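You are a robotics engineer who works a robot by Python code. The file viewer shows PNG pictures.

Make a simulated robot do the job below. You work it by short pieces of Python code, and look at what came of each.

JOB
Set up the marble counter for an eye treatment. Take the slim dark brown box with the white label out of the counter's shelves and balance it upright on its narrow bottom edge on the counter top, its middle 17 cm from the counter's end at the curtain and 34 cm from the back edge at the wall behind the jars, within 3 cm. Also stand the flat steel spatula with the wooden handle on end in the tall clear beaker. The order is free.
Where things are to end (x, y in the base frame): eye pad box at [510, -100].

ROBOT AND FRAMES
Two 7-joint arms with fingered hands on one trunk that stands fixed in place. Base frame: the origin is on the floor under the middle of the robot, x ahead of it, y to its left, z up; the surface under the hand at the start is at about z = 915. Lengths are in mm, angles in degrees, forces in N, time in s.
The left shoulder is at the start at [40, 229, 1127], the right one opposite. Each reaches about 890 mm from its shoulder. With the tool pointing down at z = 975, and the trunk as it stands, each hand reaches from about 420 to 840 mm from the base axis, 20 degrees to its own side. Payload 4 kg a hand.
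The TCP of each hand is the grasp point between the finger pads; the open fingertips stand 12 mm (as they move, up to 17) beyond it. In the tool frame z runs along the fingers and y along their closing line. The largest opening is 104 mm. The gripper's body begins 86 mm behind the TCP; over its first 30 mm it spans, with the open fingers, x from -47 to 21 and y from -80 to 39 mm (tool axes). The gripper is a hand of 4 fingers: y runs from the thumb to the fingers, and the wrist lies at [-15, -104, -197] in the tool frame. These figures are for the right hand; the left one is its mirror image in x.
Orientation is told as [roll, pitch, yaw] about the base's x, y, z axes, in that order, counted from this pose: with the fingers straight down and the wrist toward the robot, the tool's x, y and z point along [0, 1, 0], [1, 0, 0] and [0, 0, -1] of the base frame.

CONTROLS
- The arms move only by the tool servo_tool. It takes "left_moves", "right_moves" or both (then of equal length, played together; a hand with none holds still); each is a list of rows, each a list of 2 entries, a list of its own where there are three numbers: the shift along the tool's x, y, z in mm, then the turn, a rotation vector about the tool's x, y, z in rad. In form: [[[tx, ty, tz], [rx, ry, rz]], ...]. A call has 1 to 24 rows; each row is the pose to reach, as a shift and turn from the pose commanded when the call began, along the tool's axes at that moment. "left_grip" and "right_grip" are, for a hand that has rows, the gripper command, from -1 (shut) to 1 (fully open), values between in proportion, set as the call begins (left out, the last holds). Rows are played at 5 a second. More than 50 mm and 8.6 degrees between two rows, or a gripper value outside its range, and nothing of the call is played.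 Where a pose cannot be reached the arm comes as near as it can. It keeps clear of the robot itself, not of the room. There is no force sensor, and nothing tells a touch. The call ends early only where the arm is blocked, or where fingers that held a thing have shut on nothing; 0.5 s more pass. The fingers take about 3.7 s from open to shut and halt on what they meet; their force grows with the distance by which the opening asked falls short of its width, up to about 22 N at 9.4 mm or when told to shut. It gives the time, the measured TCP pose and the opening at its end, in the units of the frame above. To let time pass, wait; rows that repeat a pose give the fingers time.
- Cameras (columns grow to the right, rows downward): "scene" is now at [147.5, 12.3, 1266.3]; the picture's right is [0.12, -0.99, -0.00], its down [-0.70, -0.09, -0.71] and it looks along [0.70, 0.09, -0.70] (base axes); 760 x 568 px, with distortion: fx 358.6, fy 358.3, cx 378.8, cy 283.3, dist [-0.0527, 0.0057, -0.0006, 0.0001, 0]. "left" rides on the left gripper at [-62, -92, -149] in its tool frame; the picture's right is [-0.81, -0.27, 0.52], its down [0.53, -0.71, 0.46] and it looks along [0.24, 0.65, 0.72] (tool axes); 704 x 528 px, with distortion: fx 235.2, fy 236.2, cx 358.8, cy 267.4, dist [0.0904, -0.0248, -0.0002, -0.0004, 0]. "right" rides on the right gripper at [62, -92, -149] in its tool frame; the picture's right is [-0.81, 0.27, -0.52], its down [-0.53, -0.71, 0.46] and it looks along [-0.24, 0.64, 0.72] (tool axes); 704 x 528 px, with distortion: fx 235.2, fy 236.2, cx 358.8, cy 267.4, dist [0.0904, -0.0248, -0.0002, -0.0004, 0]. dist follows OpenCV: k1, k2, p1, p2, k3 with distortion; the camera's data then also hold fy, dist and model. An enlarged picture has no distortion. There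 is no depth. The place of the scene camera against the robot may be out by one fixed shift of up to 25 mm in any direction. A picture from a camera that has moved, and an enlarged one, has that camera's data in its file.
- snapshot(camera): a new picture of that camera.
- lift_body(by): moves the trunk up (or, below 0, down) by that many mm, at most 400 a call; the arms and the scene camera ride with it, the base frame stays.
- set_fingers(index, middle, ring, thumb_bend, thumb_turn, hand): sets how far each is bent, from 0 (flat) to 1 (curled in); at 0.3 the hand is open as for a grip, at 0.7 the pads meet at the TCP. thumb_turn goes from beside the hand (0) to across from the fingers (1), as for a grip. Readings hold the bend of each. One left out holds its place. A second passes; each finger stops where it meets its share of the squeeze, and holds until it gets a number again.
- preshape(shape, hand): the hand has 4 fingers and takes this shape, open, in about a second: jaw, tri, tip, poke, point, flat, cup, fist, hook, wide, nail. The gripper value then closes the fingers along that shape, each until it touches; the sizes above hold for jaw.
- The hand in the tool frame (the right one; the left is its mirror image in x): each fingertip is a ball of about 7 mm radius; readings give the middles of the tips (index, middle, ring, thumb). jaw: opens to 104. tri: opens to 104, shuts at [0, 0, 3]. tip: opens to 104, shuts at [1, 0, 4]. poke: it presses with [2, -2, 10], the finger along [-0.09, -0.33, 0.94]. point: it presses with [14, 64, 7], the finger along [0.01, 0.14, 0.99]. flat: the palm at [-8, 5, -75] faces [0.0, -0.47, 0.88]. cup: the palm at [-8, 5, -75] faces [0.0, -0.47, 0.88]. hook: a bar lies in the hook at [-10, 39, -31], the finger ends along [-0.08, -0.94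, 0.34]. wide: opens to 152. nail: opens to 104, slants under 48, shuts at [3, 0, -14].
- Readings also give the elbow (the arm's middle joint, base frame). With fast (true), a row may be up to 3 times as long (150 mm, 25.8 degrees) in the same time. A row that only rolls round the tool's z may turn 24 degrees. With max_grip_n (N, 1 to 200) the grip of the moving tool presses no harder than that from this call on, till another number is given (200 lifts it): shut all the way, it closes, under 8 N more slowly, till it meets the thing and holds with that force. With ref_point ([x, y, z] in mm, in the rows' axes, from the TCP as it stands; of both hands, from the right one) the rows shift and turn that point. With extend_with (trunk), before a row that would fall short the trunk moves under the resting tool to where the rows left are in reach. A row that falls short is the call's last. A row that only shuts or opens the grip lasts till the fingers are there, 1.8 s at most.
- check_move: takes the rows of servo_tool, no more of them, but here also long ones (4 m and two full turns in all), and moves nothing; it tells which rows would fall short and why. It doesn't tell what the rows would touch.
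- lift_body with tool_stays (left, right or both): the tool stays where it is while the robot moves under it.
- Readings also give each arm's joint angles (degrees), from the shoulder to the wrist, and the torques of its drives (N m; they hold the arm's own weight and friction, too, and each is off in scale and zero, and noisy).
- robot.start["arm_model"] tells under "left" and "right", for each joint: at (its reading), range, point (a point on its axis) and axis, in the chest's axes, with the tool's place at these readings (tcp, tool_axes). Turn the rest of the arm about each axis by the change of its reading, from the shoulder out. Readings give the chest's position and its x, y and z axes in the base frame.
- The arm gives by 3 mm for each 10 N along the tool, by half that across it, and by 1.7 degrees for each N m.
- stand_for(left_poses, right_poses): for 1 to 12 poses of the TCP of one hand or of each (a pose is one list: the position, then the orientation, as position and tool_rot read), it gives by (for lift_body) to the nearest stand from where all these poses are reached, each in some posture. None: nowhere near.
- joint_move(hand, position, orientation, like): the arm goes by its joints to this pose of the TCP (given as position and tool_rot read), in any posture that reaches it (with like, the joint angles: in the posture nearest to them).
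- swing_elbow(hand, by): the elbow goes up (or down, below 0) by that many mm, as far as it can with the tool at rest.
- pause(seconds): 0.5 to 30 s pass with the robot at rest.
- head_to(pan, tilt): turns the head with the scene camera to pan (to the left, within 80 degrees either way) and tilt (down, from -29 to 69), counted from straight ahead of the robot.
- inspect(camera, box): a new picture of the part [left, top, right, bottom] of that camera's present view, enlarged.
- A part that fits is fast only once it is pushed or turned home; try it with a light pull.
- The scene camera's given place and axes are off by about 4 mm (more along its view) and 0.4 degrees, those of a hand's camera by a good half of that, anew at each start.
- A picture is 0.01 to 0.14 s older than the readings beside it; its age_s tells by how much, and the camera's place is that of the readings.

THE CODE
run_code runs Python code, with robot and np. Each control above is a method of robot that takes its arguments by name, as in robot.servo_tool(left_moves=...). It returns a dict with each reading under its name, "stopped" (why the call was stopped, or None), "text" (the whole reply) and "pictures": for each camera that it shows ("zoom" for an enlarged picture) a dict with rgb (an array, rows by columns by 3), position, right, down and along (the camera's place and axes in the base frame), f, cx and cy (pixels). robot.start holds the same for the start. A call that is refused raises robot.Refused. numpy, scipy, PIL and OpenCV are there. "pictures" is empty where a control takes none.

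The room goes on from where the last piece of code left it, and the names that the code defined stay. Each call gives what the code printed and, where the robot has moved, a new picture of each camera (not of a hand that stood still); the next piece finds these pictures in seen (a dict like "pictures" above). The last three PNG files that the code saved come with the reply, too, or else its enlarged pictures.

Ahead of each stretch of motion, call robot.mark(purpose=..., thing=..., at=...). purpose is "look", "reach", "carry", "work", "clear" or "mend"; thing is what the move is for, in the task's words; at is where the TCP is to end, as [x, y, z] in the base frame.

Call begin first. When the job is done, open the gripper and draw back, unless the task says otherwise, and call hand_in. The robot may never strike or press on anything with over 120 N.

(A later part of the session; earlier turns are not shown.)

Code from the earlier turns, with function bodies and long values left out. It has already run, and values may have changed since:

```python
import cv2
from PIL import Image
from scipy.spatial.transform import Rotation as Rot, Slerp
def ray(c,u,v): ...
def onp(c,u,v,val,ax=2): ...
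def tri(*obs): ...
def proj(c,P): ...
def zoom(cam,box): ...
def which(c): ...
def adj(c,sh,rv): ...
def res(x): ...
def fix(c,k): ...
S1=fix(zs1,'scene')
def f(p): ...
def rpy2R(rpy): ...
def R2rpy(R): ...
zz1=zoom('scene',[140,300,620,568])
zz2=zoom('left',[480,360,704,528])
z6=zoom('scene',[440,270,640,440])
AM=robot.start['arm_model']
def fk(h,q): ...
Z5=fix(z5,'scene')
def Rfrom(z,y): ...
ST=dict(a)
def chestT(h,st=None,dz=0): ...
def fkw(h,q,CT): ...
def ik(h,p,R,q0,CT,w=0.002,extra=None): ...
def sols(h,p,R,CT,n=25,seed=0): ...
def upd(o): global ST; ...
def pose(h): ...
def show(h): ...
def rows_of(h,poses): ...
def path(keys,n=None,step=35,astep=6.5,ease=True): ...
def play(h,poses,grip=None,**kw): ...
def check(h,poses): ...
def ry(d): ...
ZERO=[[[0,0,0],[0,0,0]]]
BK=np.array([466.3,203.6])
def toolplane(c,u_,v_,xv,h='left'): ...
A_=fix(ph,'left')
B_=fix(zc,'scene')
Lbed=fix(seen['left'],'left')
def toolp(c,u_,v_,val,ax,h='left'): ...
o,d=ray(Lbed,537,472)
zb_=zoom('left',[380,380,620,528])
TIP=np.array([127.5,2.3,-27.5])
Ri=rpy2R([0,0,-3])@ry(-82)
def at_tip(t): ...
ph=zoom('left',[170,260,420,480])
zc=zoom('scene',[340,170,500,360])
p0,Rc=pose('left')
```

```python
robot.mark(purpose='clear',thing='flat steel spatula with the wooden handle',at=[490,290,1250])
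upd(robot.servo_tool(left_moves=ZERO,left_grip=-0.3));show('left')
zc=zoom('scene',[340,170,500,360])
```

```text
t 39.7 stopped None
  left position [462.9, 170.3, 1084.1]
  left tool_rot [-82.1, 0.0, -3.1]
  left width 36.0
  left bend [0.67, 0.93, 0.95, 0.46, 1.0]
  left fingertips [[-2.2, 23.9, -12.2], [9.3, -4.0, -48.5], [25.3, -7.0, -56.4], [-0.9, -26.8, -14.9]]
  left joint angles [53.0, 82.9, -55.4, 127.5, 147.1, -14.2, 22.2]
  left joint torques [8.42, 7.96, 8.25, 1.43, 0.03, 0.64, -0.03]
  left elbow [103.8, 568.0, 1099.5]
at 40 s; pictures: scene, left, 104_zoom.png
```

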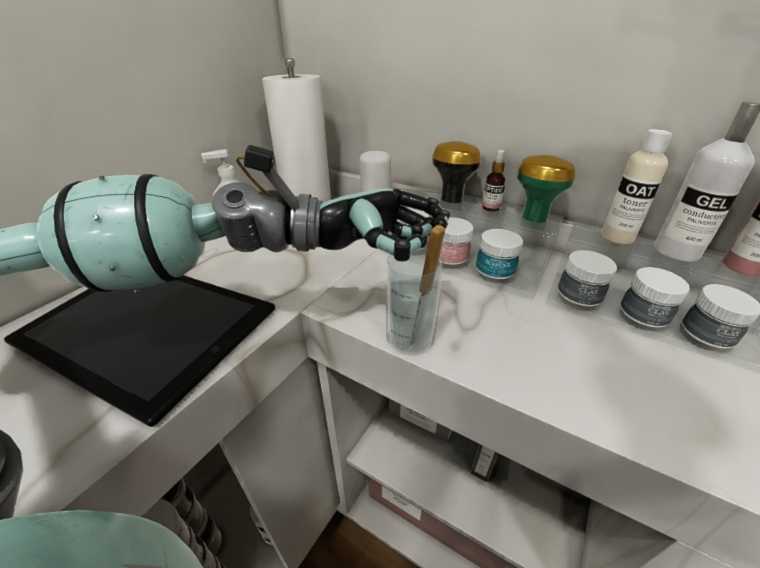

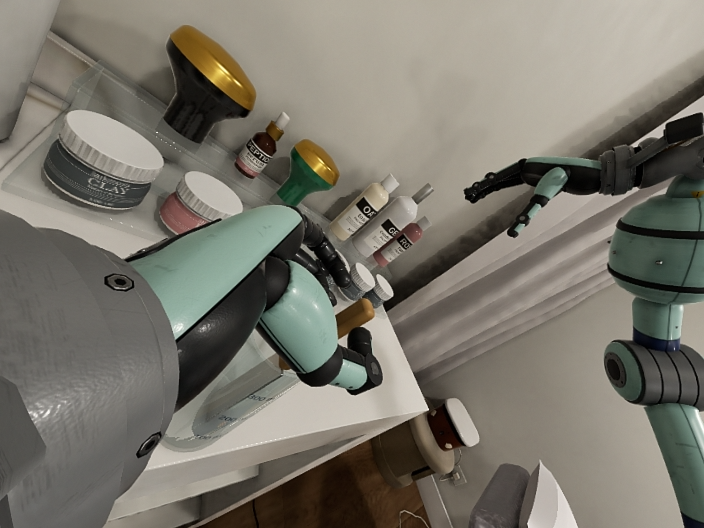

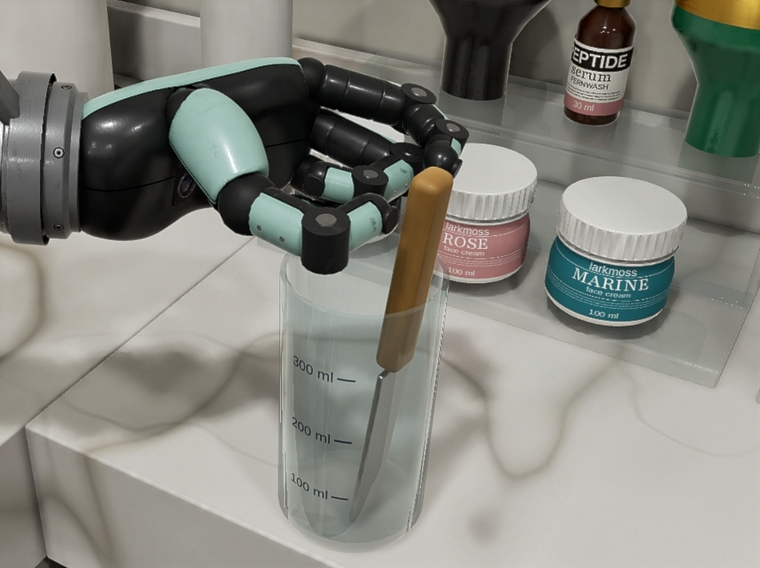

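```python
Z1=fix(zz1,'scene');Z2=fix(zz2,'left')
print('knee',tri((Z1,208,511),(Z2,543,449)),tri((Z1,275,519),(Z2,617,434)),'button',tri((Z1,447,537),(Z2,637,229)),'base corner',tri((Z1,541,511),(Z2,694,95)))
CT=chestT('right');print(CT[1],chestT('left')[1],ST['chest position'],ST['trunk travel left (down, up)'])
def Rnat(yaw,pit):
    c,s=np.cos(np.radians(pit)),np.sin(np.radians(pit))
    return Rot.from_euler('z',yaw,degrees=True).as_matrix()@Rfrom([c,0,-s],[0,-1,0])
CTl=chestT('right',dz=-325)
for pit in(20,35):
    print('pit',pit);_=sols('right',[620,63,545],Rnat(0,pit),CTl,n=16)
for pit in(20,45):
    c,s=np.cos(np.radians(pit)),np.sin(np.radians(pit))
    print('inverted',pit);_=sols('right',[620,63,545],Rfrom([c,0,-s],[0,1,0]),CTl,n=16)
    print('left nat',pit);_=sols('left',[620,63,545],Rfrom([c,0,-s],[0,1,0]),chestT('left',dz=-325),n=16)
```

```text
knee (array([214.7, 162.3, 624.5]), [15.8, 15.8]) (array([212.5, 111.1, 582.2]), [5.5, 5.5]) button (array([256.3, -88.8, 206.8]), [0.7, 0.7]) base corner (array([ 325.3, -262. ,   79. ]), [2.1, 2.1])
[  31.     0.2 1126.3] [  30.3   -0.6 1125.1] [14.4, 0.3, 1125.5] [-332.0, 175.0]
pit 20
[ 31.3 -23.  -45.5  68.  -67.1 -94.1 153.3] el [231.  -74.2 546.4] wr [429.5 167.4 598.3]
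[ 36.1 -19.1 -53.1  68.  -57.8 -99.7 156.3] el [254.3 -92.8 553. ] wr [429.5 167.4 598.3]
[  52.8  -11.6  -77.    68.   -26.2 -112.7  171.2] el [ 321.1 -130.4  602.7] wr [429.5 167.4 598.3]
[  73.   -11.9 -104.7   68.    14.1 -115.  -165.4] el [ 368.4 -128.9  692.9] wr [429.5 167.4 598.4]
[  73.   -11.9 -104.7   68.    14.1 -115.  -165.4] el [ 368.5 -128.9  692.9] wr [429.5 167.4 598.4]
[  73.   -11.9 -104.7   68.    14.1 -115.  -165.4] el [ 368.5 -128.9  692.9] wr [429.5 167.4 598.4]
[  73.   -11.9 -104.7   68.    14.1 -115.  -165.4] el [ 368.5 -128.9  692.9] wr [429.5 167.4 598.4]
[  73.   -11.9 -104.7   68.    14.1 -115.  -165.4] el [ 368.5 -128.9  692.9] wr [429.5 167.4 598.4]
[ 31.4 -23.  -45.5  68.  112.9  94.1 -26.7] el [231.1 -74.2 546.4] wr [429.5 167.5 598.3]
[ 39.7 -16.9 -58.4  68.  128.9 103.4 -21.1] el [ 270.5 -104.1  560.6] wr [429.5 167.5 598.3]
[  73.9  -12.2 -106.    68.  -164.   114.7   15.7] el [ 369.5 -127.6  697.3] wr [429.5 167.5 598.3]
pit 35
[  38.1  -23.   -45.5   68.5  -52.4 -103.6  142. ] el [259.6 -74.2 568.7] wr [449.8 167.4 645.8]
[  40.5  -20.9  -49.4   68.5  -47.2 -106.2  144.3] el [271.4 -84.2 572.9] wr [449.8 167.4 645.8]
[  79.2  -11.6 -103.6   68.5   31.3 -112.2 -172. ] el [ 378.9 -130.4  727.8] wr [449.8 167.4 645.8]
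[  79.2  -11.6 -103.6   68.5   31.3 -112.2 -172. ] el [ 378.9 -130.4  727.8] wr [449.8 167.4 645.8]
[ 38.1 -23.  -45.5  68.4 127.7 103.6 -37.9] el [259.7 -74.2 568.8] wr [449.8 167.5 645.8]
[ 49.  -15.4 -62.1  68.4 150.5 112.8 -26.9] el [ 307.4 -111.2  595.4] wr [449.8 167.5 645.8]
[  73.3  -10.7  -95.5   68.5 -160.1  115.     1.7] el [ 372.2 -135.3  698.3] wr [449.8 167.5 645.8]
[  73.3  -10.7  -95.5   68.5 -160.1  115.     1.7] el [ 372.2 -135.3  698.3] wr [449.8 167.5 645.8]
[  89.9  -15.7 -118.6   68.5 -128.7  104.2   17.6] el [ 379.8 -110.   782. ] wr [449.8 167.5 645.8]
inverted 20
[ 17.4 -10.4 -22.9 102.3  16.5 -49.8 -95.1] el [ 178.9 -154.8  486.7] wr [439.8 -41.5 626.6]
[ 50.   21.7 -69.9 102.3   1.9 -40.4 -24.1] el [ 312.7 -329.9  593.3] wr [439.8 -41.5 626.6]
[ 55.2  23.2 -76.4 102.3  -0.5 -40.3 -15.7] el [ 326.7 -337.4  616.2] wr [439.8 -41.5 626.6]
[  16.3  -13.3  -20.4  102.3 -163.3   50.8   80.8] el [ 172.1 -139.4  488.1] wr [439.8 -41.4 626.7]
left nat 20
[ 16.3 -18.8 -27.7  91.7 -74.9 -76.5 137.4] el [166.9 104.4 497.5] wr [429.5 -41.4 598.5]
[ 28.1  -3.3 -46.   91.7 -56.6 -95.5 146. ] el [230.5 186.9 505.3] wr [429.5 -41.4 598.5]
[  50.3    9.5  -75.    91.7  -25.4 -114.   167.6] el [322.  256.2 582.5] wr [429.6 -41.5 598.5]
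[  81.6    7.1 -113.7   91.7   21.9 -115.  -155.3] el [393.7 243.1 733.1] wr [429.6 -41.5 598.4]
[  81.6    7.1 -113.7   91.7   21.9 -115.  -155.3] el [393.7 243.1 733.1] wr [429.6 -41.5 598.4]
[  81.6    7.1 -113.7   91.7   21.9 -115.  -155.3] el [393.7 243.1 733.1] wr [429.6 -41.5 598.4]
[ 14.1 -23.  -23.5  91.7 100.9  71.4 -43.8] el [154.1  82.8 502.7] wr [429.5 -41.5 598.3]
[ 44.6   7.6 -67.8  91.7 146.5 110.7 -18.5] el [302. 246. 559.] wr [429.5 -41.4 598.3]
inverted 45
[ 35.9  -0.7 -31.8  96.3  27.2 -70.3 -64.9] el [ 274.8 -208.4  534.5] wr [491.2 -41.5 695.1]
[ 76.2  22.9 -88.9  96.3  40.8 -40.1 -14.6] el [ 374.2 -335.1  719. ] wr [491.2 -41.5 695.1]
[ 100.6   16.7 -121.    96.3   27.8  -24.7   25.5] el [ 390.7 -303.1  843.2] wr [491.2 -41.5 695.1]
[  36.4    0.1  -32.8   96.4 -152.3   69.8  116.1] el [ 277.1 -212.8  536.2] wr [491.2 -41.4 695.2]
[  92.3   20.5 -109.8   96.4 -144.3   29.8 -172. ] el [ 388.4 -322.5  799.6] wr [491.1 -41.4 695.1]
[  92.3   20.5 -109.8   96.4 -144.3   29.8 -172. ] el [ 388.4 -322.5  799.6] wr [491.1 -41.4 695.1]
[  96.9   18.6 -116.    96.4 -148.1   26.9 -162.9] el [ 390.2 -312.8  824.1] wr [491.1 -41.4 695.1]
left nat 45
[ 26.6 -23.  -22.7  89.8 -62.5 -94.8 112.7] el [216.   83.1 531. ] wr [470.  -41.4 674. ]
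[  40.    -3.6  -45.5   89.8  -34.1 -113.9  130. ] el [287.6 185.2 548.2] wr [470.  -41.4 674. ]
[  88.2    8.4 -108.    89.8   44.8 -108.3 -172. ] el [399.  250.3 775.1] wr [470.  -41.5 673.9]
[ 26.6 -23.  -22.7  89.8 117.5  94.8 -67.3] el [215.9  83.1 531. ] wr [469.9 -41.5 673.8]
[ 41.4  -2.2 -47.7  89.8 148.7 115.  -48. ] el [293.9 192.7 552.9] wr [469.9 -41.5 673.8]
[  78.2   10.5  -95.4   89.8 -148.7  115.    -1.2] el [390.1 261.4 722.4] wr [469.9 -41.4 673.9]
[  78.2   10.5  -95.4   89.8 -148.7  115.    -1.2] el [390.1 261.4 722.4] wr [469.9 -41.4 673.9]
[  90.9    7.5 -111.6   89.8 -131.6  106.    10.3] el [400.1 245.2 789.8] wr [469.9 -41.4 673.9]
at 40 s; pictures: none, as the robot has not moved
```

```python
zb2=zoom('left',[380,380,620,528]);zb3=zoom('left',[100,400,400,528])
Image.fromarray((255*(zb2['rgb']/255.)**0.7).astype(np.uint8)).save('b2.png')
Image.fromarray((255*(zb3['rgb']/255.)**0.7).astype(np.uint8)).save('b3.png')
print(zb_['position'],zb2['position'])
```

```text
[ 428.6  389.6 1276.5] [ 379.2  315.2 1165.8]
at 40 s; pictures: b2.png, b3.png
```

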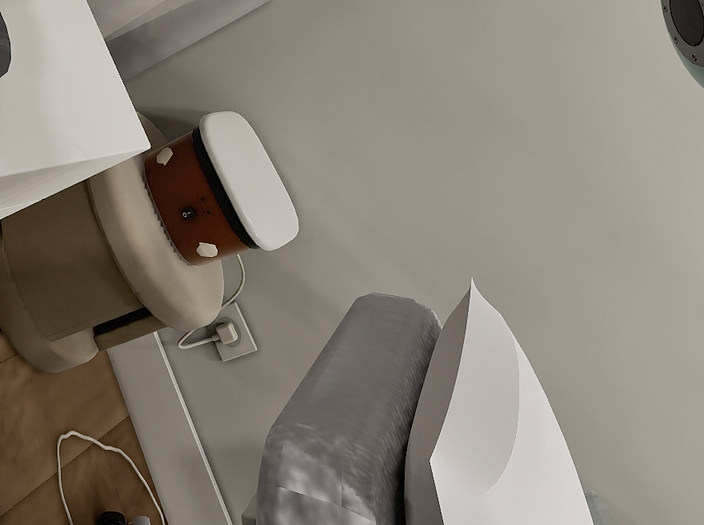

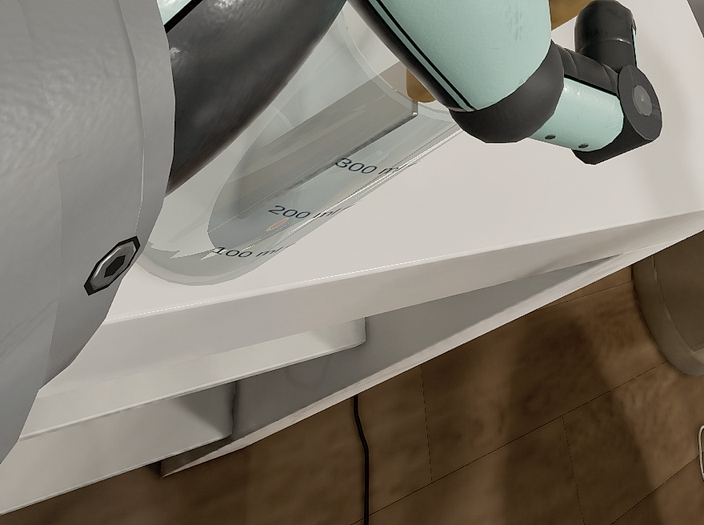

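```python
B1=fix(zb_,'left');B2=fix(zb2,'left');B3=fix(zb3,'left');Z6=fix(z6,'scene')
print('pillow far',tri((B1,464,313),(B2,472,277)),'pillow near',tri((B1,400,512),(B2,430,461)),'bed near',tri((B1,260,480),(B2,268,433)))
for q in((268,433),(259,480),(300,430),(340,500)): print(q,tri((B2,*q),(Z6,288,275)),tri((B2,*q),(Z6,310,350)))
print('shelf corner',tri((B3,366,343),(S1,622,378),(Z5,720,241)),tri((B3,366,343),(S1,622,378)),'low',tri((B3,231,434),(S1,575,505)))
```

```text
pillow far (array([  222.7, -1011.9,   918.2]), [0.9, 0.9]) pillow near (array([ 192.7, -511.1,  910.7]), [0.4, 0.4]) bed near (array([ 225.5, -539.5,  783.9]), [1.1, 1.1])
(268, 433) (array([ 220.6, -528.2,  782.6]), [9.1, 9.1]) (array([ 207.2, -503.3,  784.4]), [28.1, 28.1])
(259, 480) (array([ 209.2, -527.3,  768.6]), [7.1, 7.1]) (array([ 195.4, -511.1,  763.7]), [12.4, 12.4])
(300, 430) (array([ 217.9, -498. ,  820.4]), [14.4, 14.4]) (array([ 205.5, -473.1,  823.1]), [31.9, 31.9])
(340, 500) (array([ 197.9, -457.8,  852.1]), [0.6, 0.6]) (array([ 186.6, -442.6,  849. ]), [15.7, 15.7])
shelf corner (array([ 459.7, -163.8,  450.4]), [2.1, 0.9, 2.4]) (array([ 458.4, -162.1,  452. ]), [0.9, 0.9]) low (array([ 438.1, -165.1,  166.8]), [0.6, 0.6])
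at 40 s; pictures: none, as the robot has not moved
```

```python
def jac(h,q,CT):
    p,R,P,A=fkw(h,q,CT);return p,R,P,np.vstack([np.cross(A,p-P).T,A.T*200])
def simq(h,q,poses,CT,Wt=np.ones(7),sub=6):
    q=np.array(q,float);out=[];lo,hi=np.array(AM[h]['range']).T
    for pt,Rt in poses:
        for k in range(sub*2):
            p,R,P,J=jac(h,q,CT);e=np.concatenate([pt-p,200*Rot.from_matrix(Rt@R.T).as_rotvec()])/max(1,sub-k)
            Jw=J*Wt;q=np.clip(q+np.degrees(Wt*(Jw.T@np.linalg.solve(Jw@Jw.T+9*np.eye(6),e))),lo,hi)
        out.append(q.copy())
    return np.array(out)
CL=chestT('left')
log=[[113.7,49.7,-53.3,92.2,80.9,-115,37.4],[91.2,64.4,-76.3,121.9,61.9,-91.2,76.6],[83.4,65.9,-81.9,123.5,52.2,-83.3,81.8],[90.1,69.2,-71.8,121.7,66.7,-83.5,74.9],[88.0,81.4,-61.3,112.4,105.9,-55.6,57.5],[84.7,68.6,-76.3,123.3,61.3,-76.8,67.5],[72.3,80.2,-54.8,108.4,142.6,-37.7,35.9],[76.1,81.9,-63.9,128.2,125.7,-19.0,55.4],[52.9,83.1,-55.3,127.5,147.4,-14.2,22.0]]
for qa,qb in zip(log,log[1:]):
    ps=path([fkw('left',qa,CL)[:2],fkw('left',qb,CL)[:2]],n=10,ease=False);qs=simq('left',qa,ps,CL)
    print(qs[-1]-qb,fkw('left',qs[-1],CL)[2][3]-fkw('left',qb,CL)[2][3])
def Rinv(yaw,pit):
    c,s=np.cos(np.radians(pit)),np.sin(np.radians(pit))
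    return Rot.from_euler('z',yaw,degrees=True).as_matrix()@Rfrom([c,0,-s],[0,1,0])
print('passage');_=sols('right',[340,-40,1050],Rinv(55,25),chestT('right'),n=24)
print('place');_=sols('right',[482,-107,1025],Rinv(15,25),chestT('right'),n=24)
```

```text
[-9.3 -1.4 11.1  0.  -2.3 -4.1 -2.3] [  5.5  -3.6 -23.7]
[-0.5 -0.   0.6  0.  -0.1 -0.2 -0.1] [-0.  -0.1 -1.2]
[ 1.6  0.2 -1.9 -0.   0.3  0.6  0.2] [-0.9  0.3  3.2]
[ 0.1  0.  -0.1 -0.   0.   0.  -0. ] [-0.  0.  0.]
[-0.7 -0.1  0.8  0.  -0.1 -0.2 -0.1] [ 0.2 -0.1 -1.5]
[ 3.7  0.4 -4.3 -0.   1.4  0.5 -1.1] [-1.1  0.4  4. ]
[-1.9 -0.1  2.1  0.  -0.7 -0.3  0.6] [ 0.3 -0.1 -1.7]
[ 3.4  0.3 -3.6 -0.   1.9  0.3 -1.8] [0.2 0.2 2.7]
passage
[  29.7    3.     1.5  142.3   94.5 -108.7  -83.7] el [ 248.5 -247.6  839.9] wr [ 326.7 -241.1 1147. ]
[  29.9   -1.     3.3  142.3   93.7 -113.1  -83.4] el [ 249.6 -224.3  840. ] wr [ 326.7 -241.1 1147. ]
[ 32.9  32.3 -13.4 142.3 101.8 -77.4 -88.2] el [ 237.2 -407.1  892.2] wr [ 326.7 -241.1 1147. ]
[ 32.9  32.6 -13.6 142.3 101.9 -77.1 -88.2] el [ 237.1 -408.3  893. ] wr [ 326.7 -241.1 1147. ]
[ -66.   113.4   69.2  142.3  151.6  -24.3 -134.7] el [ 209.3 -533.7 1180.5] wr [ 326.7 -241.1 1147. ]
[ 39.6  47.1 -24.9 142.3 -72.6  61.2  87.3] el [ 229.6 -472.6  953.5] wr [ 326.7 -241.1 1147.1]
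[ 53.3  59.5 -42.8 142.3 -64.7  46.4  80.2] el [ 222.  -515.  1026.6] wr [ 326.7 -241.1 1147.1]
[ 67.4  64.8 -59.3 142.3 -57.8  38.5  73.7] el [ 217.8 -529.4 1073.1] wr [ 326.7 -241.1 1147.1]
[ 85.4  67.6 -79.2 142.3 -48.8  31.8  65.2] el [ 214.1 -535.9 1116.8] wr [ 326.7 -241.1 1147.1]
[-66.  113.4  69.2 142.3 -28.5  24.3  45.3] el [ 209.4 -533.6 1180.6] wr [ 326.7 -241.1 1147.1]
[ 121.6   65.1 -119.2  142.3  -20.    22.8   37. ] el [ 208.  -530.3 1199.8] wr [ 326.7 -241.1 1147.1]
[-53.9 116.1  55.5 142.3 -13.6  22.1  30.8] el [ 207.2 -527.2 1212.9] wr [ 326.7 -241.1 1147.1]
[ 144.9   53.9 -147.   142.3   25.6   23.7   -7.8] el [ 202.9 -497.3 1286.6] wr [ 326.7 -241.1 1147. ]
place
[ 25.9  22.2  -5.7 139.3  62.  -82.6 -77. ] el [ 218.7 -356.3  849.3] wr [ 342.5 -252.5 1122. ]
[ 25.9  22.4  -5.8 139.3  62.  -82.4 -76.9] el [ 218.6 -357.1  849.6] wr [ 342.5 -252.5 1122. ]
[ 26.6  27.4  -8.5 139.2  63.1 -77.6 -74.4] el [ 216.6 -383.5  862.2] wr [ 342.5 -252.5 1122. ]
[ 26.8  28.6  -9.2 139.2  63.3 -76.5 -73.8] el [ 216.2 -389.2  865.4] wr [ 342.5 -252.5 1122. ]
[ 119.3   65.5 -122.9  139.2   29.7  -16.2   -7. ] el [ 209.2 -531.7 1190.9] wr [ 342.6 -252.5 1122. ]
[-33.4 133.2  22.4 139.3 -46.1 -21.2  78.7] el [ 215.9 -472.  1312.5] wr [ 342.5 -252.5 1122.1]
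[-29.7 141.1  15.8 139.3 -56.  -28.2  92.2] el [ 219.2 -438.6 1347.1] wr [ 342.5 -252.5 1122.1]
[  31.2   43.   -19.   139.3 -115.1   62.1  113.7] el [ 211.5 -456.4  917.8] wr [ 342.5 -252.5 1122. ]
[  51.3   62.2  -46.3  139.3 -117.3   40.2  127.3] el [ 207.5 -523.4 1028. ] wr [ 342.5 -252.5 1122. ]
[  72.9   67.9  -71.   139.3 -122.3   30.3  137.1] el [ 207.2 -537.  1087.4] wr [ 342.5 -252.5 1122. ]
[  98.6   68.7  -99.6  139.3 -132.1   22.2  151. ] el [ 207.9 -538.8 1141.9] wr [ 342.5 -252.5 1122. ]
[ 126.7   63.1 -131.4  139.3 -163.7   14.6 -172. ] el [ 210.  -525.7 1213.2] wr [ 342.5 -252.5 1122. ]
[ 126.7   63.1 -131.4  139.3 -163.7   14.6 -172. ] el [ 210.  -525.7 1213.2] wr [ 342.5 -252.5 1122. ]
[ 126.7   63.1 -131.4  139.3 -163.7   14.6 -172. ] el [ 210.  -525.7 1213.2] wr [ 342.5 -252.5 1122. ]
[ 126.7   63.1 -131.4  139.3 -163.7   14.6 -172. ] el [ 210.  -525.7 1213.2] wr [ 342.5 -252.5 1122. ]
[ 126.8   63.  -131.6  139.3 -164.    14.5 -171.7] el [ 210.  -525.5 1213.6] wr [ 342.5 -252.5 1122. ]
[ -34.9  130.9   24.7  139.3  138.4   19.3 -107. ] el [ 215.  -480.9 1301. ] wr [ 342.5 -252.5 1122. ]
at 40 s; pictures: none, as the robot has not moved
```

```python
SC=fix(robot.snapshot(camera='scene')['pictures']['scene'],'scene')
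def spheres(h,q,CT,open_=True):
    p,R,P,A=fkw(h,q,CT);sh,el,wr=P[1],P[3],P[5];o=[]
    ua=A[2]*np.sign(A[2]@(el-sh));fa=A[4]*np.sign(A[4]@(wr-el))
    o+=[('drum',sh+ua*90,68),('upper',sh+ua*180,32),('upper',sh+ua*260,32),('elbow',el,58),('fore',wr-fa*235,32),('bulge',wr-fa*150,66),('bulge',wr-fa*118,66),('fore',wr-fa*45,25),('wrist',wr,42)]
    m=1 if h=='right' else -1
    for n,c,r_ in(('collar',[-15,-65,-145],42),('palm',[-12,-30,-110],38),('palm',[-12,10,-80],36),('cam',[66,-100,-158],22),('thumb',[0,-50,-50],18),('thumb',[0,-58,-5],14),('fing',[-10,50,-40],28),('fing',[-10,58,-8],26)):
        o.append((n,p+R@(np.array(c)*[m,1,1]),r_))
    return o
im=SC['rgb'].copy()
for n,c,r_ in spheres('left',ST['left_joint angles'],chestT('left')):
    d=c-SC['position']
    if d@SC['along']<80: continue
    d/=np.linalg.norm(d);e1=np.cross(d,[0,0,1]);e1/=np.linalg.norm(e1);e2=np.cross(d,e1)
    th=np.linspace(0,6.283,30);uv=proj(SC,c+r_*(np.outer(np.cos(th),e1)+np.outer(np.sin(th),e2)))
    cv2.polylines(im,[np.clip(uv,-2000,2000).astype(np.int32)],True,(255,0,0),1)
Image.fromarray(im).save('model.png')
ENV={'slab':([428,-270,815],[850,750,915]),'leg':([427,-270,0],[850,-164,815]),'shelf':([458,-165,430],[850,360,451]),'side':([440,335,0],[850,375,815]),'lcounter':([-900,374,0],[430,750,926]),'bed':([-1700,-1100,0],[235,-450,1000]),'beaker':([430,155,915],[502,240,1100]),'jars':([640,-240,915],[850,360,995]),'bottles':([740,-240,915],[850,360,1210]),'peel':([-300,500,915],[15,750,1190]),'towel':([650,540,915],[790,680,1260]),'cyl':([685,380,915],[760,455,1110]),'lwall':([-900,745,0],[900,900,2500]),'wall':([850,-1500,0],[900,900,2500])}
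def clr(sp):
    out={}
    for n,c,r_ in sp:
        for k,(lo,hi) in ENV.items():
            d=np.linalg.norm(np.maximum(0,np.maximum(np.array(lo)-c,c-np.array(hi))))-r_
            if k not in out or d<out[k][0]: out[k]=(round(float(d)),n)
    return out
def clrpath(h,qs,CT,lim=90,extra=None):
    best={}
    for i,q in enumerate(qs):
        sp=spheres(h,q,CT)
        if extra is not None:
            p,R,_,_=fkw(h,q,CT);sp+=[('load',p+R@e,0) for e in extra]
        for k,v in clr(sp).items():
            if k not in best or v[0]<best[k][0]: best[k]=(*v,i)
    return {k:v for k,v in best.items() if v[0]<lim}
CT=chestT('right')
for ey in(-270,-330):
  qP,e=ik('right',np.array([345,-40,1060.]),Rinv(55,20),np.array([31,20,-6,140,98,-90,-86.]),CT,extra=lambda q,P:[0.05*(P[3][1]-ey)])
  print('qP',qP,e)
  for dz in(-100,-150,-200,-300):
    C2=chestT('right',dz=dz)
    ps=path([fkw('right',qP,C2)[:2],(np.array([360,-10,720.]),Rinv(45,20)),(np.array([470,50,590.]),Rinv(12,20)),(np.array([545,63,565.]),Rinv(0,20)),(np.array([620,63,560.]),Rinv(0,20))],n=24,ease=False)
    qs=simq('right',qP,ps,C2)
    print(dz,qs[-1],fkw('right',qs[-1],C2)[2][3],'max j4',qs[:,3].max().round(),'min j6',qs[:,5].min().round(),clrpath('right',qs,C2))
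```

```text
qP [  28.4    6.8    1.2  142.2   95.9 -101.7  -88.4] 1.626197110619395e-05
-100 [  10.1  -21.3   -2.6   70.3   51.6  -29.6 -156.3] [ 137.5 -102.4  714.9] max j4 143.0 min j6 -102.0 {'slab': (23, 'thumb', 5), 'leg': (72, 'collar', 8), 'shelf': (79, 'cam', 23)}
-150 [   8.5  -21.8   -5.4   80.6   38.7  -34.4 -141.1] [128.8 -98.2 664.4] max j4 143.0 min j6 -101.0 {'slab': (24, 'thumb', 2), 'leg': (72, 'collar', 6), 'shelf': (79, 'cam', 23)}
-200 [   8.6  -22.1   -8.    89.1   29.5  -39.9 -129.6] [128.5 -95.3 615.6] max j4 144.0 min j6 -101.0 {'slab': (25, 'thumb', 0), 'leg': (67, 'bulge', 0), 'shelf': (79, 'cam', 23)}
-300 [  14.2  -16.9  -17.   101.4   17.6  -50.6 -105.6] [ 160.1 -120.1  515. ] max j4 144.0 min j6 -101.0 {'slab': (61, 'thumb', 0), 'leg': (63, 'collar', 2), 'shelf': (79, 'cam', 23)}
qP [ 28.6  17.4  -3.8 142.2  98.4 -90.3 -89.9] 1.0831564664108532e-05
-100 [  10.5  -17.1   -8.8   70.3   52.4  -26.  -150.2] [ 140.8 -123.   708.2] max j4 143.0 min j6 -90.0 {'slab': (23, 'thumb', 5), 'leg': (72, 'collar', 8), 'shelf': (79, 'cam', 23), 'bed': (62, 'elbow', 0)}
-150 [   9.1  -17.8  -10.3   80.6   38.2  -31.7 -134.8] [ 132.7 -118.3  657.7] max j4 143.0 min j6 -90.0 {'slab': (24, 'thumb', 2), 'leg': (72, 'collar', 6), 'shelf': (79, 'cam', 23), 'bed': (63, 'elbow', 0)}
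-200 [   9.5  -17.1  -13.3   89.1   28.6  -37.2 -121.9] [ 134.9 -120.9  607.3] max j4 144.0 min j6 -90.0 {'slab': (25, 'thumb', 0), 'leg': (69, 'bulge', 0), 'shelf': (79, 'cam', 23), 'bed': (64, 'elbow', 0)}
-300 [ 16.6 -10.5 -22.6 101.4  17.1 -48.4 -96.4] [ 174.5 -154.5  510.1] max j4 144.0 min j6 -89.0 {'slab': (61, 'thumb', 0), 'leg': (50, 'bulge', 23), 'shelf': (79, 'cam', 23), 'bed': (68, 'elbow', 0)}
at 40 s; pictures: model.png
```

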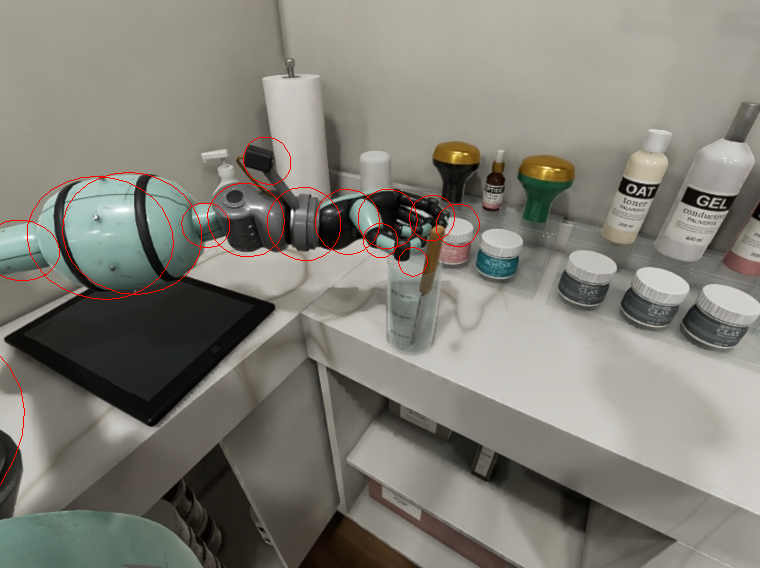

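```python
CL=chestT('left');p0,Rc=pose('left');ql=np.array(ST['left_joint angles'])
for P_,R_ in(([520,260,1330],Rc),([580,250,1380],Rc),([600,240,1450],Rc),([560,280,1330],rpy2R([0,0,-3])@ry(-40))):
    ps=path([(p0,Rc),(p0+[2,30,35],Rc),(p0+[15,60,110],Rc),(np.array(P_,float),R_)],step=30)
    qs=simq('left',ql,ps,CL);print(P_,len(ps),qs[-1],fkw('left',qs[-1],CL)[2][3],clrpath('left',qs[3:],CL))
    for dz in(-200,-250,-300): print('   ',dz,clrpath('left',qs[-1:],chestT('left',dz=dz)))
qr=np.array(ST['right_joint angles'])
for Pz in(1060,1100):
    PP=np.array([345,-40,Pz*1.]);qP,e=ik('right',PP,Rinv(55,20),np.array([31,20,-6,140,98,-90,-86.]),CT,extra=lambda q,P:[0.05*(P[3][1]+345)])
    qs=np.linspace(qr,qP,15);print(qP,clrpath('right',qs,CT))
    for q in qs:
        p,R,P,A=fkw('right',q,CT);a_=pose('right')[0];t=np.clip((p-a_)@(PP-a_)/((PP-a_)@(PP-a_)),0,1)
        print('  ',p,P[3],P[5],round(np.linalg.norm(p-a_-t*(PP-a_))))
```

```text
[520, 260, 1330] 12 [ 86.6  69.1 -45.5  95.3 129.5 -54.   57.9] [ 199.1  542.4 1136.3] {'beaker': (21, 'fing', 0), 'peel': (21, 'upper', 0)}
    -200 {'lcounter': (-48, 'elbow', 0), 'beaker': (28, 'thumb', 0)}
    -250 {'slab': (64, 'bulge', 0), 'lcounter': (-58, 'elbow', 0), 'beaker': (14, 'thumb', 0), 'jars': (72, 'fing', 0)}
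    -300 {'slab': (30, 'bulge', 0), 'lcounter': (-58, 'elbow', 0), 'beaker': (14, 'thumb', 0), 'jars': (41, 'fing', 0)}
[580, 250, 1380] 15 [ 97.1  55.3 -48.8  76.9 123.8 -61.4  57.1] [ 266.2  498.5 1169.1] {'beaker': (14, 'fing', 0), 'peel': (21, 'upper', 0)}
    -200 {'lcounter': (-21, 'upper', 0), 'beaker': (71, 'thumb', 0), 'bottles': (76, 'fing', 0), 'cyl': (88, 'palm', 0)}
    -250 {'slab': (60, 'bulge', 0), 'lcounter': (-58, 'elbow', 0), 'beaker': (27, 'thumb', 0), 'bottles': (76, 'fing', 0), 'cyl': (69, 'palm', 0)}
    -300 {'slab': (14, 'bulge', 0), 'lcounter': (-58, 'elbow', 0), 'beaker': (13, 'thumb', 0), 'jars': (50, 'fing', 0), 'bottles': (76, 'fing', 0), 'cyl': (67, 'palm', 0)}
[600, 240, 1450] 18 [108.6  44.6 -50.4  59.7 120.1 -69.   56.7] [ 298.   453.6 1223.8] {'beaker': (6, 'fing', 0), 'peel': (21, 'upper', 0)}
    -200 {'lcounter': (11, 'upper', 0), 'bottles': (61, 'fing', 0)}
    -250 {'slab': (85, 'elbow', 0), 'lcounter': (-26, 'upper', 0), 'bottles': (56, 'fing', 0)}
    -300 {'slab': (62, 'fore', 0), 'lcounter': (-58, 'elbow', 0), 'beaker': (51, 'thumb', 0), 'bottles': (56, 'fing', 0), 'cyl': (64, 'palm', 0)}
[560, 280, 1330] 14 [110.4  50.2 -53.8  72.1 101.8 -91.6  43.1] [ 274.4  477.2 1222.5] {'beaker': (18, 'fing', 0), 'peel': (21, 'upper', 0)}
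    -200 {'lcounter': (7, 'upper', 0), 'beaker': (43, 'thumb', 0), 'cyl': (82, 'fing', 0)}
    -250 {'lcounter': (-27, 'upper', 0), 'beaker': (32, 'thumb', 0), 'jars': (61, 'fing', 0), 'cyl': (73, 'fing', 0)}
    -300 {'slab': (80, 'bulge', 0), 'lcounter': (-58, 'elbow', 0), 'beaker': (32, 'thumb', 0), 'jars': (15, 'fing', 0), 'cyl': (73, 'fing', 0)}
[ 28.9  20.2  -5.1 142.2  99.1 -87.4 -90.3] {'slab': (58, 'elbow', 9), 'bed': (47, 'elbow', 14), 'bottles': (36, 'fing', 0)}
   [ 644.2 -103.  1251. ] [ 358.7 -308.7 1272.2] [ 539.7 -117.1 1448.3] 0
   [ 613.2   -1.4 1231.2] [ 371.4 -310.4 1241. ] [ 539.7 -105.7 1414.9] 94
   [ 558.    76.1 1246.9] [ 380.8 -312.3 1208.7] [ 535.5  -98.7 1384.6] 169
   [ 500.5  116.2 1293. ] [ 387.  -314.3 1175.5] [ 528.3  -96.3 1357. ] 228
   [ 460.7  116.5 1354.7] [ 389.7 -316.6 1141.8] [ 518.7  -98.3 1332. ] 272
   [ 450.1   85.4 1412.7] [ 388.9 -318.9 1108. ] [ 507.3 -104.4 1309. ] 296
   [ 468.9   38.  1449.6] [ 384.6 -321.4 1074.4] [ 494.3 -114.2 1287.6] 293
   [ 507.2   -9.2 1455.3] [ 376.9 -324.1 1041.3] [ 479.9 -127.1 1267.2] 262
   [ 549.3  -43.1 1428.9] [ 365.8 -326.8 1009.1] [ 464.1 -142.6 1247.6] 210
   [ 579.1  -57.9 1376.9] [ 351.3 -329.7  978.2] [ 446.6 -160.  1228.4] 149
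   [ 584.5  -55.1 1310. ] [ 333.7 -332.6  948.9] [ 427.2 -178.4 1209.5] 93
   [ 559.9  -42.4 1239.1] [ 313.  -335.7  921.6] [ 405.7 -197.1 1191.2] 58
   [ 506.7  -29.8 1171.7] [ 289.5 -338.7  896.5] [ 381.8 -215.4 1173.5] 45
   [ 431.7  -26.9 1111.9] [ 263.4 -341.9  874.1] [ 355.7 -232.4 1156.8] 31
   [ 345.  -40. 1060.] [ 235.  -345.   854.4] [ 327.2 -247.5 1141.6] 0
[ 37.6  20.2  -5.3 141.2 101.4 -87.2 -83.1] {'slab': (61, 'elbow', 10), 'bed': (54, 'elbow', 14), 'bottles': (36, 'fing', 0)}
   [ 644.2 -103.  1251. ] [ 358.7 -308.7 1272.2] [ 539.7 -117.1 1448.3] 0
   [ 611.9   -1.1 1237.3] [ 370.1 -310.4 1244.4] [ 536.8 -105.9 1420.1] 94
   [ 555.1   76.5 1258.4] [ 379.  -312.3 1215.7] [ 530.5  -99.1 1394.8] 169
   [ 495.1  116.1 1308.8] [ 385.2 -314.3 1186.2] [ 521.6  -96.8 1372. ] 229
   [ 451.9  115.8 1374.1] [ 388.7 -316.6 1156.3] [ 510.8  -98.8 1351.5] 276
   [ 437.4   84.1 1435.7] [ 389.4 -318.9 1126.1] [ 498.6 -104.8 1332.7] 306
   [ 452.6   36.5 1476.8] [ 387.3 -321.5 1095.8] [ 485.2 -114.5 1315. ] 314
   [ 488.3  -10.  1487.8] [ 382.4 -324.1 1065.9] [ 470.7 -127.3 1298.1] 294
   [ 529.4  -42.6 1467.3] [ 374.8 -326.8 1036.4] [ 455.1 -142.7 1281.5] 252
   [ 559.8  -55.7 1421.1] [ 364.3 -329.7 1007.7] [ 438.2 -159.9 1264.9] 196
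   [ 567.   -51.3 1358.9] [ 351.2 -332.6  980.1] [ 419.8 -178.2 1248.2] 139
   [ 545.4  -37.7 1290.3] [ 335.5 -335.7  953.7] [ 399.7 -196.8 1231.3] 95
   [ 495.9  -25.5 1222.2] [ 317.3 -338.7  928.8] [ 377.6 -215.1 1214.4] 64
   [ 425.6  -24.2 1158.5] [ 296.8 -341.9  905.8] [ 353.4 -232.2 1197.7] 37
   [ 345.  -40. 1100.] [ 274.  -345.   884.7] [ 327.2 -247.5 1181.6] 0
at 40 s; pictures: none, as the robot has not moved
```

```python
for pit in(20,30):
  PP=np.array([345,-40,1060.]);qP,e=ik('right',PP,Rinv(55,pit),np.array([31,20,-6,140,-80,90,90.]),CT,extra=lambda q,P:[0.05*(P[3][1]+345)])
  qs=np.linspace(qr,qP,15);print('pit',pit,qP,clrpath('right',qs,CT))
  dev=[]
  for q in qs:
        p,R,P,A=fkw('right',q,CT);a_=pose('right')[0];t=np.clip((p-a_)@(PP-a_)/((PP-a_)@(PP-a_)),0,1);dev.append(round(np.linalg.norm(p-a_-t*(PP-a_))))
  print(dev,[fkw('right',q,CT)[0] for q in qs[::2]])
  for dz in(-100,-150,-180):
    C2=chestT('right',dz=dz)
    ps=path([fkw('right',qP,C2)[:2],(np.array([350,-20,720.]),Rinv(50,pit)),(np.array([470,50,590.]),Rinv(12,pit)),(np.array([545,63,565.]),Rinv(0,pit)),(np.array([620,63,560.]),Rinv(0,pit))],n=24,ease=False)
    qs=simq('right',qP,ps,C2)
    print(dz,qs[-1],fkw('right',qs[-1],C2)[2][3],'max j4',qs[:,3].max().round(),'min j5',qs[:,4].min().round(),clrpath('right',qs,C2))
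    print('      elbows',[fkw('right',q,C2)[2][3].round().tolist() for q in qs[::4]])
    for ey in(-170,-220,-270):
        q,e=ik('right',*ps[-1],qs[-1],C2,extra=lambda q,P:[0.02*(P[3][1]-ey)]);print('      ',ey,q,round(e,1),fkw('right',q,C2)[2][3],clrpath('right',[q],C2))
```

```text
pit 20 [ 28.9  20.2  -5.1 142.2 -80.9  87.4  89.7] {'slab': (58, 'elbow', 9), 'bed': (47, 'elbow', 14), 'bottles': (26, 'fing', 1)}
[0, 45, 79, 104, 121, 129, 130, 125, 115, 101, 83, 63, 42, 21, 0] [array([ 644.2, -103. , 1251. ]), array([ 614.4,  -20.5, 1190.5]), array([ 572.7,   32.3, 1158.7]), array([ 531.4,   53. , 1143.8]), array([ 493.5,   46.4, 1131.8]), array([ 454.1,   21.9, 1113.7]), array([ 406.1,  -10.1, 1088.2]), array([ 345.,  -40., 1060.])]
-100 [  10.6  -16.5   -9.7   70.3 -127.7   25.5   30.8] [ 141.5 -126.1  707.3] max j4 143.0 min j5 -134.0 {'slab': (25, 'thumb', 1), 'leg': (69, 'collar', 7), 'shelf': (79, 'cam', 23), 'bed': (47, 'elbow', 0)}
      elbows [[204.0, -345.0, 736.0], [97.0, -338.0, 701.0], [38.0, -324.0, 694.0], [-11.0, -267.0, 689.0], [2.0, -181.0, 688.0], [61.0, -116.0, 699.0]]
       -170 [  13.2   -7.9  -22.8   70.3 -130.    17.9   47.3] 0.0 [ 156.1 -169.8  700.6] {'leg': (54, 'bulge', 0), 'shelf': (79, 'cam', 0)}
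       -220 [  18.8    1.5  -39.2   70.3 -152.4    9.9   86.8] 0.0 [ 185.  -218.8  705.7] {'leg': (32, 'bulge', 0), 'shelf': (79, 'cam', 0)}
       -270 [  20.5    3.4  -43.1   70.3 -164.     8.9  102.2] 0.0 [ 193.  -228.7  708.9] {'leg': (27, 'bulge', 0), 'shelf': (79, 'cam', 0)}
-150 [   9.2  -17.4  -10.8   80.7 -141.9   31.4   45.9] [ 133.2 -120.4  657.1] max j4 143.0 min j5 -146.0 {'slab': (24, 'thumb', 0), 'leg': (69, 'collar', 5), 'shelf': (79, 'cam', 23), 'bed': (47, 'elbow', 0)}
      elbows [[207.0, -345.0, 688.0], [109.0, -337.0, 652.0], [43.0, -320.0, 643.0], [1.0, -256.0, 636.0], [9.0, -173.0, 638.0], [62.0, -113.0, 650.0]]
       -170 [  12.1   -7.9  -22.8   80.7 -146.4   25.    64.5] 0.0 [ 150.1 -169.9  648.8] {'leg': (55, 'bulge', 0), 'shelf': (79, 'cam', 0)}
       -220 [  17.4    1.4  -36.    80.7 -159.1   19.5   91.9] 0.0 [ 177.8 -219.5  652.9] {'leg': (34, 'bulge', 0), 'shelf': (79, 'cam', 0)}
       -270 [  19.1    3.6  -39.6   80.7 -164.    18.6  100.6] 0.1 [ 186.3 -231.3  656.1] {'leg': (28, 'bulge', 0), 'shelf': (79, 'cam', 0)}
-180 [   9.2  -17.2  -12.3   85.9 -148.1   34.8   53.7] [ 133.2 -120.6  627. ] max j4 143.0 min j5 -152.0 {'slab': (25, 'thumb', 0), 'leg': (69, 'collar', 4), 'shelf': (79, 'cam', 23), 'bed': (47, 'elbow', 0)}
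      elbows [[209.0, -345.0, 659.0], [117.0, -337.0, 623.0], [47.0, -313.0, 611.0], [13.0, -249.0, 604.0], [17.0, -170.0, 607.0], [67.0, -114.0, 620.0]]
       -170 [  12.3   -7.8  -23.1   85.9 -152.2   29.5   71.1] 0.0 [ 150.9 -169.9  619. ] {'leg': (55, 'bulge', 0), 'shelf': (79, 'cam', 0)}
       -220 [  17.4    1.4  -35.1   85.9 -161.4   24.9   94.3] 0.0 [ 178.3 -219.6  623. ] {'leg': (33, 'bulge', 0), 'shelf': (79, 'cam', 0)}
       -270 [  18.7    3.2  -37.7   85.9 -164.    24.1   99.7] 0.1 [ 185.  -229.3  625.5] {'leg': (29, 'bulge', 0), 'shelf': (79, 'cam', 0)}
pit 30 [ 37.   20.5  -9.2 139.8 -80.3  92.8 100.5] {'slab': (60, 'elbow', 10), 'bed': (53, 'elbow', 14), 'bottles': (27, 'fing', 1)}
[0, 42, 74, 98, 114, 123, 125, 121, 112, 99, 82, 63, 42, 21, 0] [array([ 644.2, -103. , 1251. ]), array([ 614.2,  -24. , 1197. ]), array([ 574.6,   26.7, 1168.1]), array([ 535.2,   47.3, 1152.6]), array([ 497.4,   42.3, 1138.2]), array([ 456.8,   20. , 1117.4]), array([ 407.1,  -10.2, 1089.7]), array([ 345.,  -40., 1060.])]
-100 [  13.3  -14.5  -13.    72.9 -145.8   32.6   58.5] [ 156.4 -135.6  708.8] max j4 141.0 min j5 -152.0 {'slab': (24, 'thumb', 1), 'leg': (56, 'bulge', 23), 'bed': (42, 'elbow', 2)}
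      elbows [[243.0, -347.0, 761.0], [139.0, -349.0, 713.0], [73.0, -341.0, 700.0], [22.0, -291.0, 688.0], [28.0, -203.0, 682.0], [78.0, -129.0, 696.0]]
       -170 [  15.4   -7.9  -22.7   72.9 -146.9   28.4   70.9] 0.0 [ 168.8 -169.9  704.8] {'leg': (42, 'bulge', 0)}
       -220 [  21.1    1.6  -38.4   72.9 -153.7   22.3   95.3] 0.0 [ 197.5 -219.6  711. ] {'slab': (89, 'bulge', 0), 'leg': (19, 'bulge', 0)}
       -270 [  26.6    7.3  -50.3   72.9 -164.    19.2  118. ] 0.0 [ 223.2 -249.2  724.5] {'slab': (79, 'bulge', 0), 'leg': (3, 'bulge', 0)}
-150 [  13.1  -13.7  -15.6   82.3 -153.6   39.3   69.7] [ 155.5 -139.2  657.5] max j4 141.0 min j5 -158.0 {'slab': (24, 'thumb', 0), 'leg': (54, 'bulge', 23), 'bed': (43, 'elbow', 2)}
      elbows [[246.0, -347.0, 713.0], [152.0, -348.0, 666.0], [83.0, -337.0, 649.0], [40.0, -279.0, 634.0], [42.0, -199.0, 632.0], [87.0, -135.0, 645.0]]
       -170 [  15.2   -7.9  -22.9   82.3 -154.2   36.3   79.6] 0.0 [ 167.5 -169.9  654.3] {'leg': (42, 'bulge', 0)}
       -220 [  20.4    1.5  -35.8   82.3 -157.6   31.5   98.6] 0.0 [ 194.9 -219.8  659.9] {'leg': (19, 'bulge', 0)}
       -270 [  27.1    8.8  -48.6   82.3 -164.    27.9  119.1] 0.0 [ 226.2 -259.   677. ] {'leg': (-1, 'bulge', 0)}
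-180 [  14.   -12.5  -17.8   87.  -156.8   43.1   76.1] [ 160.4 -144.9  627.5] max j4 141.0 min j5 -162.0 {'slab': (24, 'thumb', 0), 'leg': (51, 'bulge', 23), 'bed': (44, 'elbow', 1)}
      elbows [[248.0, -347.0, 684.0], [161.0, -346.0, 638.0], [91.0, -331.0, 618.0], [56.0, -273.0, 603.0], [55.0, -199.0, 602.0], [97.0, -143.0, 614.0]]
       -170 [  15.8   -7.8  -23.2   87.  -157.1   40.9   83.6] 0.0 [ 170.7 -170.   625.5] {'leg': (41, 'bulge', 0)}
       -220 [  20.9    1.4  -35.    87.  -159.1   36.6  100.6] 0.0 [ 197.9 -219.8  631.2] {'leg': (18, 'bulge', 0)}
       -270 [  28.4    9.8  -48.5   87.  -164.    32.7  120.9] 0.0 [ 232.8 -264.8  651.5] {'leg': (-5, 'bulge', 0)}
at 40 s; pictures: none, as the robot has not moved
```

```python
p0,Rc=pose('left')
ps=path([(p0,Rc),(p0+[1,35,25],Rc),(p0+[15,80,100],rpy2R([0,0,-3])@ry(-70)),(np.array([560,290,1345.]),rpy2R([0,0,-3])@ry(-40))],step=28)
qs=simq('left',ST['left_joint angles'],ps,CL);print(len(ps),qs[-1],clrpath('left',qs[-1:],chestT('left',dz=-150)))
robot.mark(purpose='clear',thing='flat steel spatula with the wooden handle',at=[560,290,1345])
play('left',ps,grip=1)
zc=zoom('scene',[340,190,500,370])
```

```text
15 [111.   47.9 -50.4  67.6  99.3 -95.3  41.3] {'lcounter': (38, 'drum', 0)}
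t 43.6 stopped None
  left position [561.3, 290.9, 1344.7]
  left tool_rot [-40.1, 0.2, -2.9]
  left width 96.7
  left bend [0.32, 0.93, 0.95, 0.3, 0.97]
  left fingertips [[0.1, 58.6, 2.5], [8.9, -3.8, -46.4], [25.3, -7.0, -56.4], [-1.5, -59.5, 1.8]]
  left joint angles [112.0, 48.4, -52.6, 67.5, 100.7, -94.4, 41.1]
  left joint torques [14.9, -4.14, 5.01, 1.57, -0.03, 1.03, 0.03]
  left elbow [260.5, 473.0, 1235.7]
at 44 s; pictures: scene, left, 110_zoom.png
```

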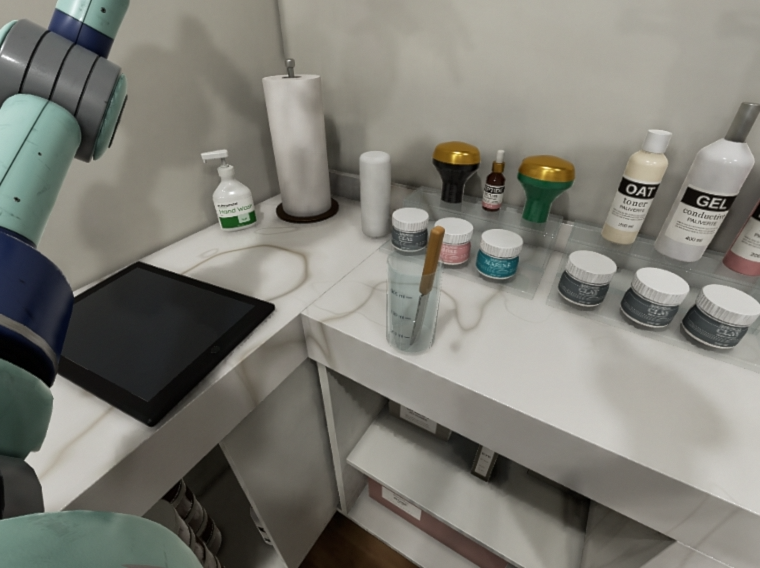

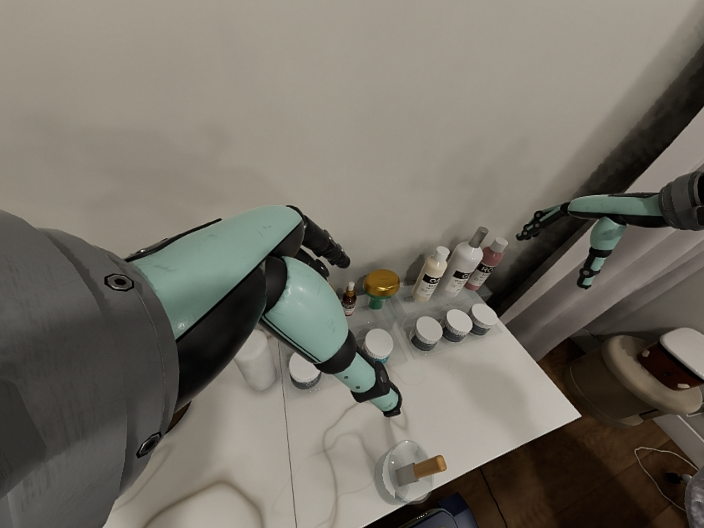

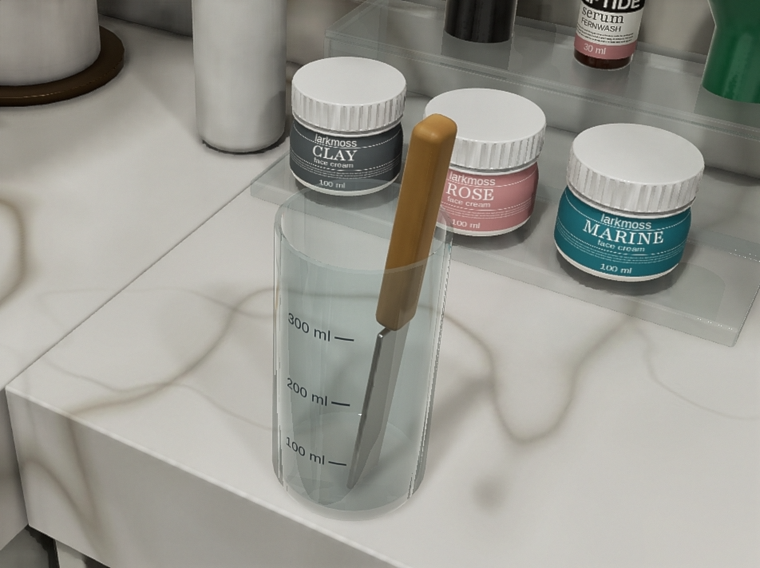

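```python
CT=chestT('right');qr=np.array(ST['right_joint angles'])
PP=np.array([342,-40,1060.]);RP=Rinv(60,20)
qP,e=ik('right',PP,RP,np.array([31,20,-6,140,-80,90,90.]),CT,extra=lambda q,P:[0.05*(P[3][1]+335)])
print(qP,e,clrpath('right',np.linspace(qr,qP,30),CT,lim=120))
robot.mark(purpose='reach',thing='slim dark brown box with the white label',at=[620,63,560])
upd(robot.head_to(pan=0,tilt=48))
upd(robot.joint_move(hand='right',position=PP.tolist(),orientation=R2rpy(RP).tolist(),like=qP.tolist()));show('right')
print(ST['chest position'],ST['left_position'],ST['left_elbow'])
for dz in(-50,-100,-150): print(clrpath('right',[ST['right_joint angles']],chestT('right',dz=dz)))
```

```text
[ 29.7  18.3  -4.7 139.4 -76.9  90.7  86.7] 9.876265044454959e-06 {'slab': (52, 'elbow', 20), 'leg': (106, 'elbow', 23), 'bed': (57, 'elbow', 29), 'beaker': (90, 'fing', 16), 'jars': (101, 'fing', 10), 'bottles': (26, 'fing', 1)}
t 51.0 stopped None
  right position [342.4, -39.8, 1059.1]
  right tool_rot [-69.9, 0.1, 150.0]
  right width 103.8
  right bend [0.3, 0.3, 0.3, 0.3, 0.97]
  right fingertips [[6.1, 58.6, 2.8], [-10.9, 58.7, 3.8], [-27.0, 59.2, -0.3], [0.0, -59.9, 1.8]]
  right joint angles [73.3, 66.3, -67.1, 139.2, -42.8, 37.2, 54.3]
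  right joint torques [10.99, 0.96, 5.63, 1.76, 1.01, -0.45, 0.12]
  right elbow [200.1, -533.9, 1089.5]
[14.2, 0.3, 1125.4] [561.1, 290.9, 1344.9] [261.3, 471.7, 1238.0]
{'slab': (89, 'thumb', 0), 'bed': (-20, 'elbow', 0)}
{'slab': (45, 'thumb', 0), 'bed': (-58, 'elbow', 0)}
{'slab': (24, 'thumb', 0), 'bed': (-58, 'elbow', 0)}
at 51 s; pictures: scene, right
```

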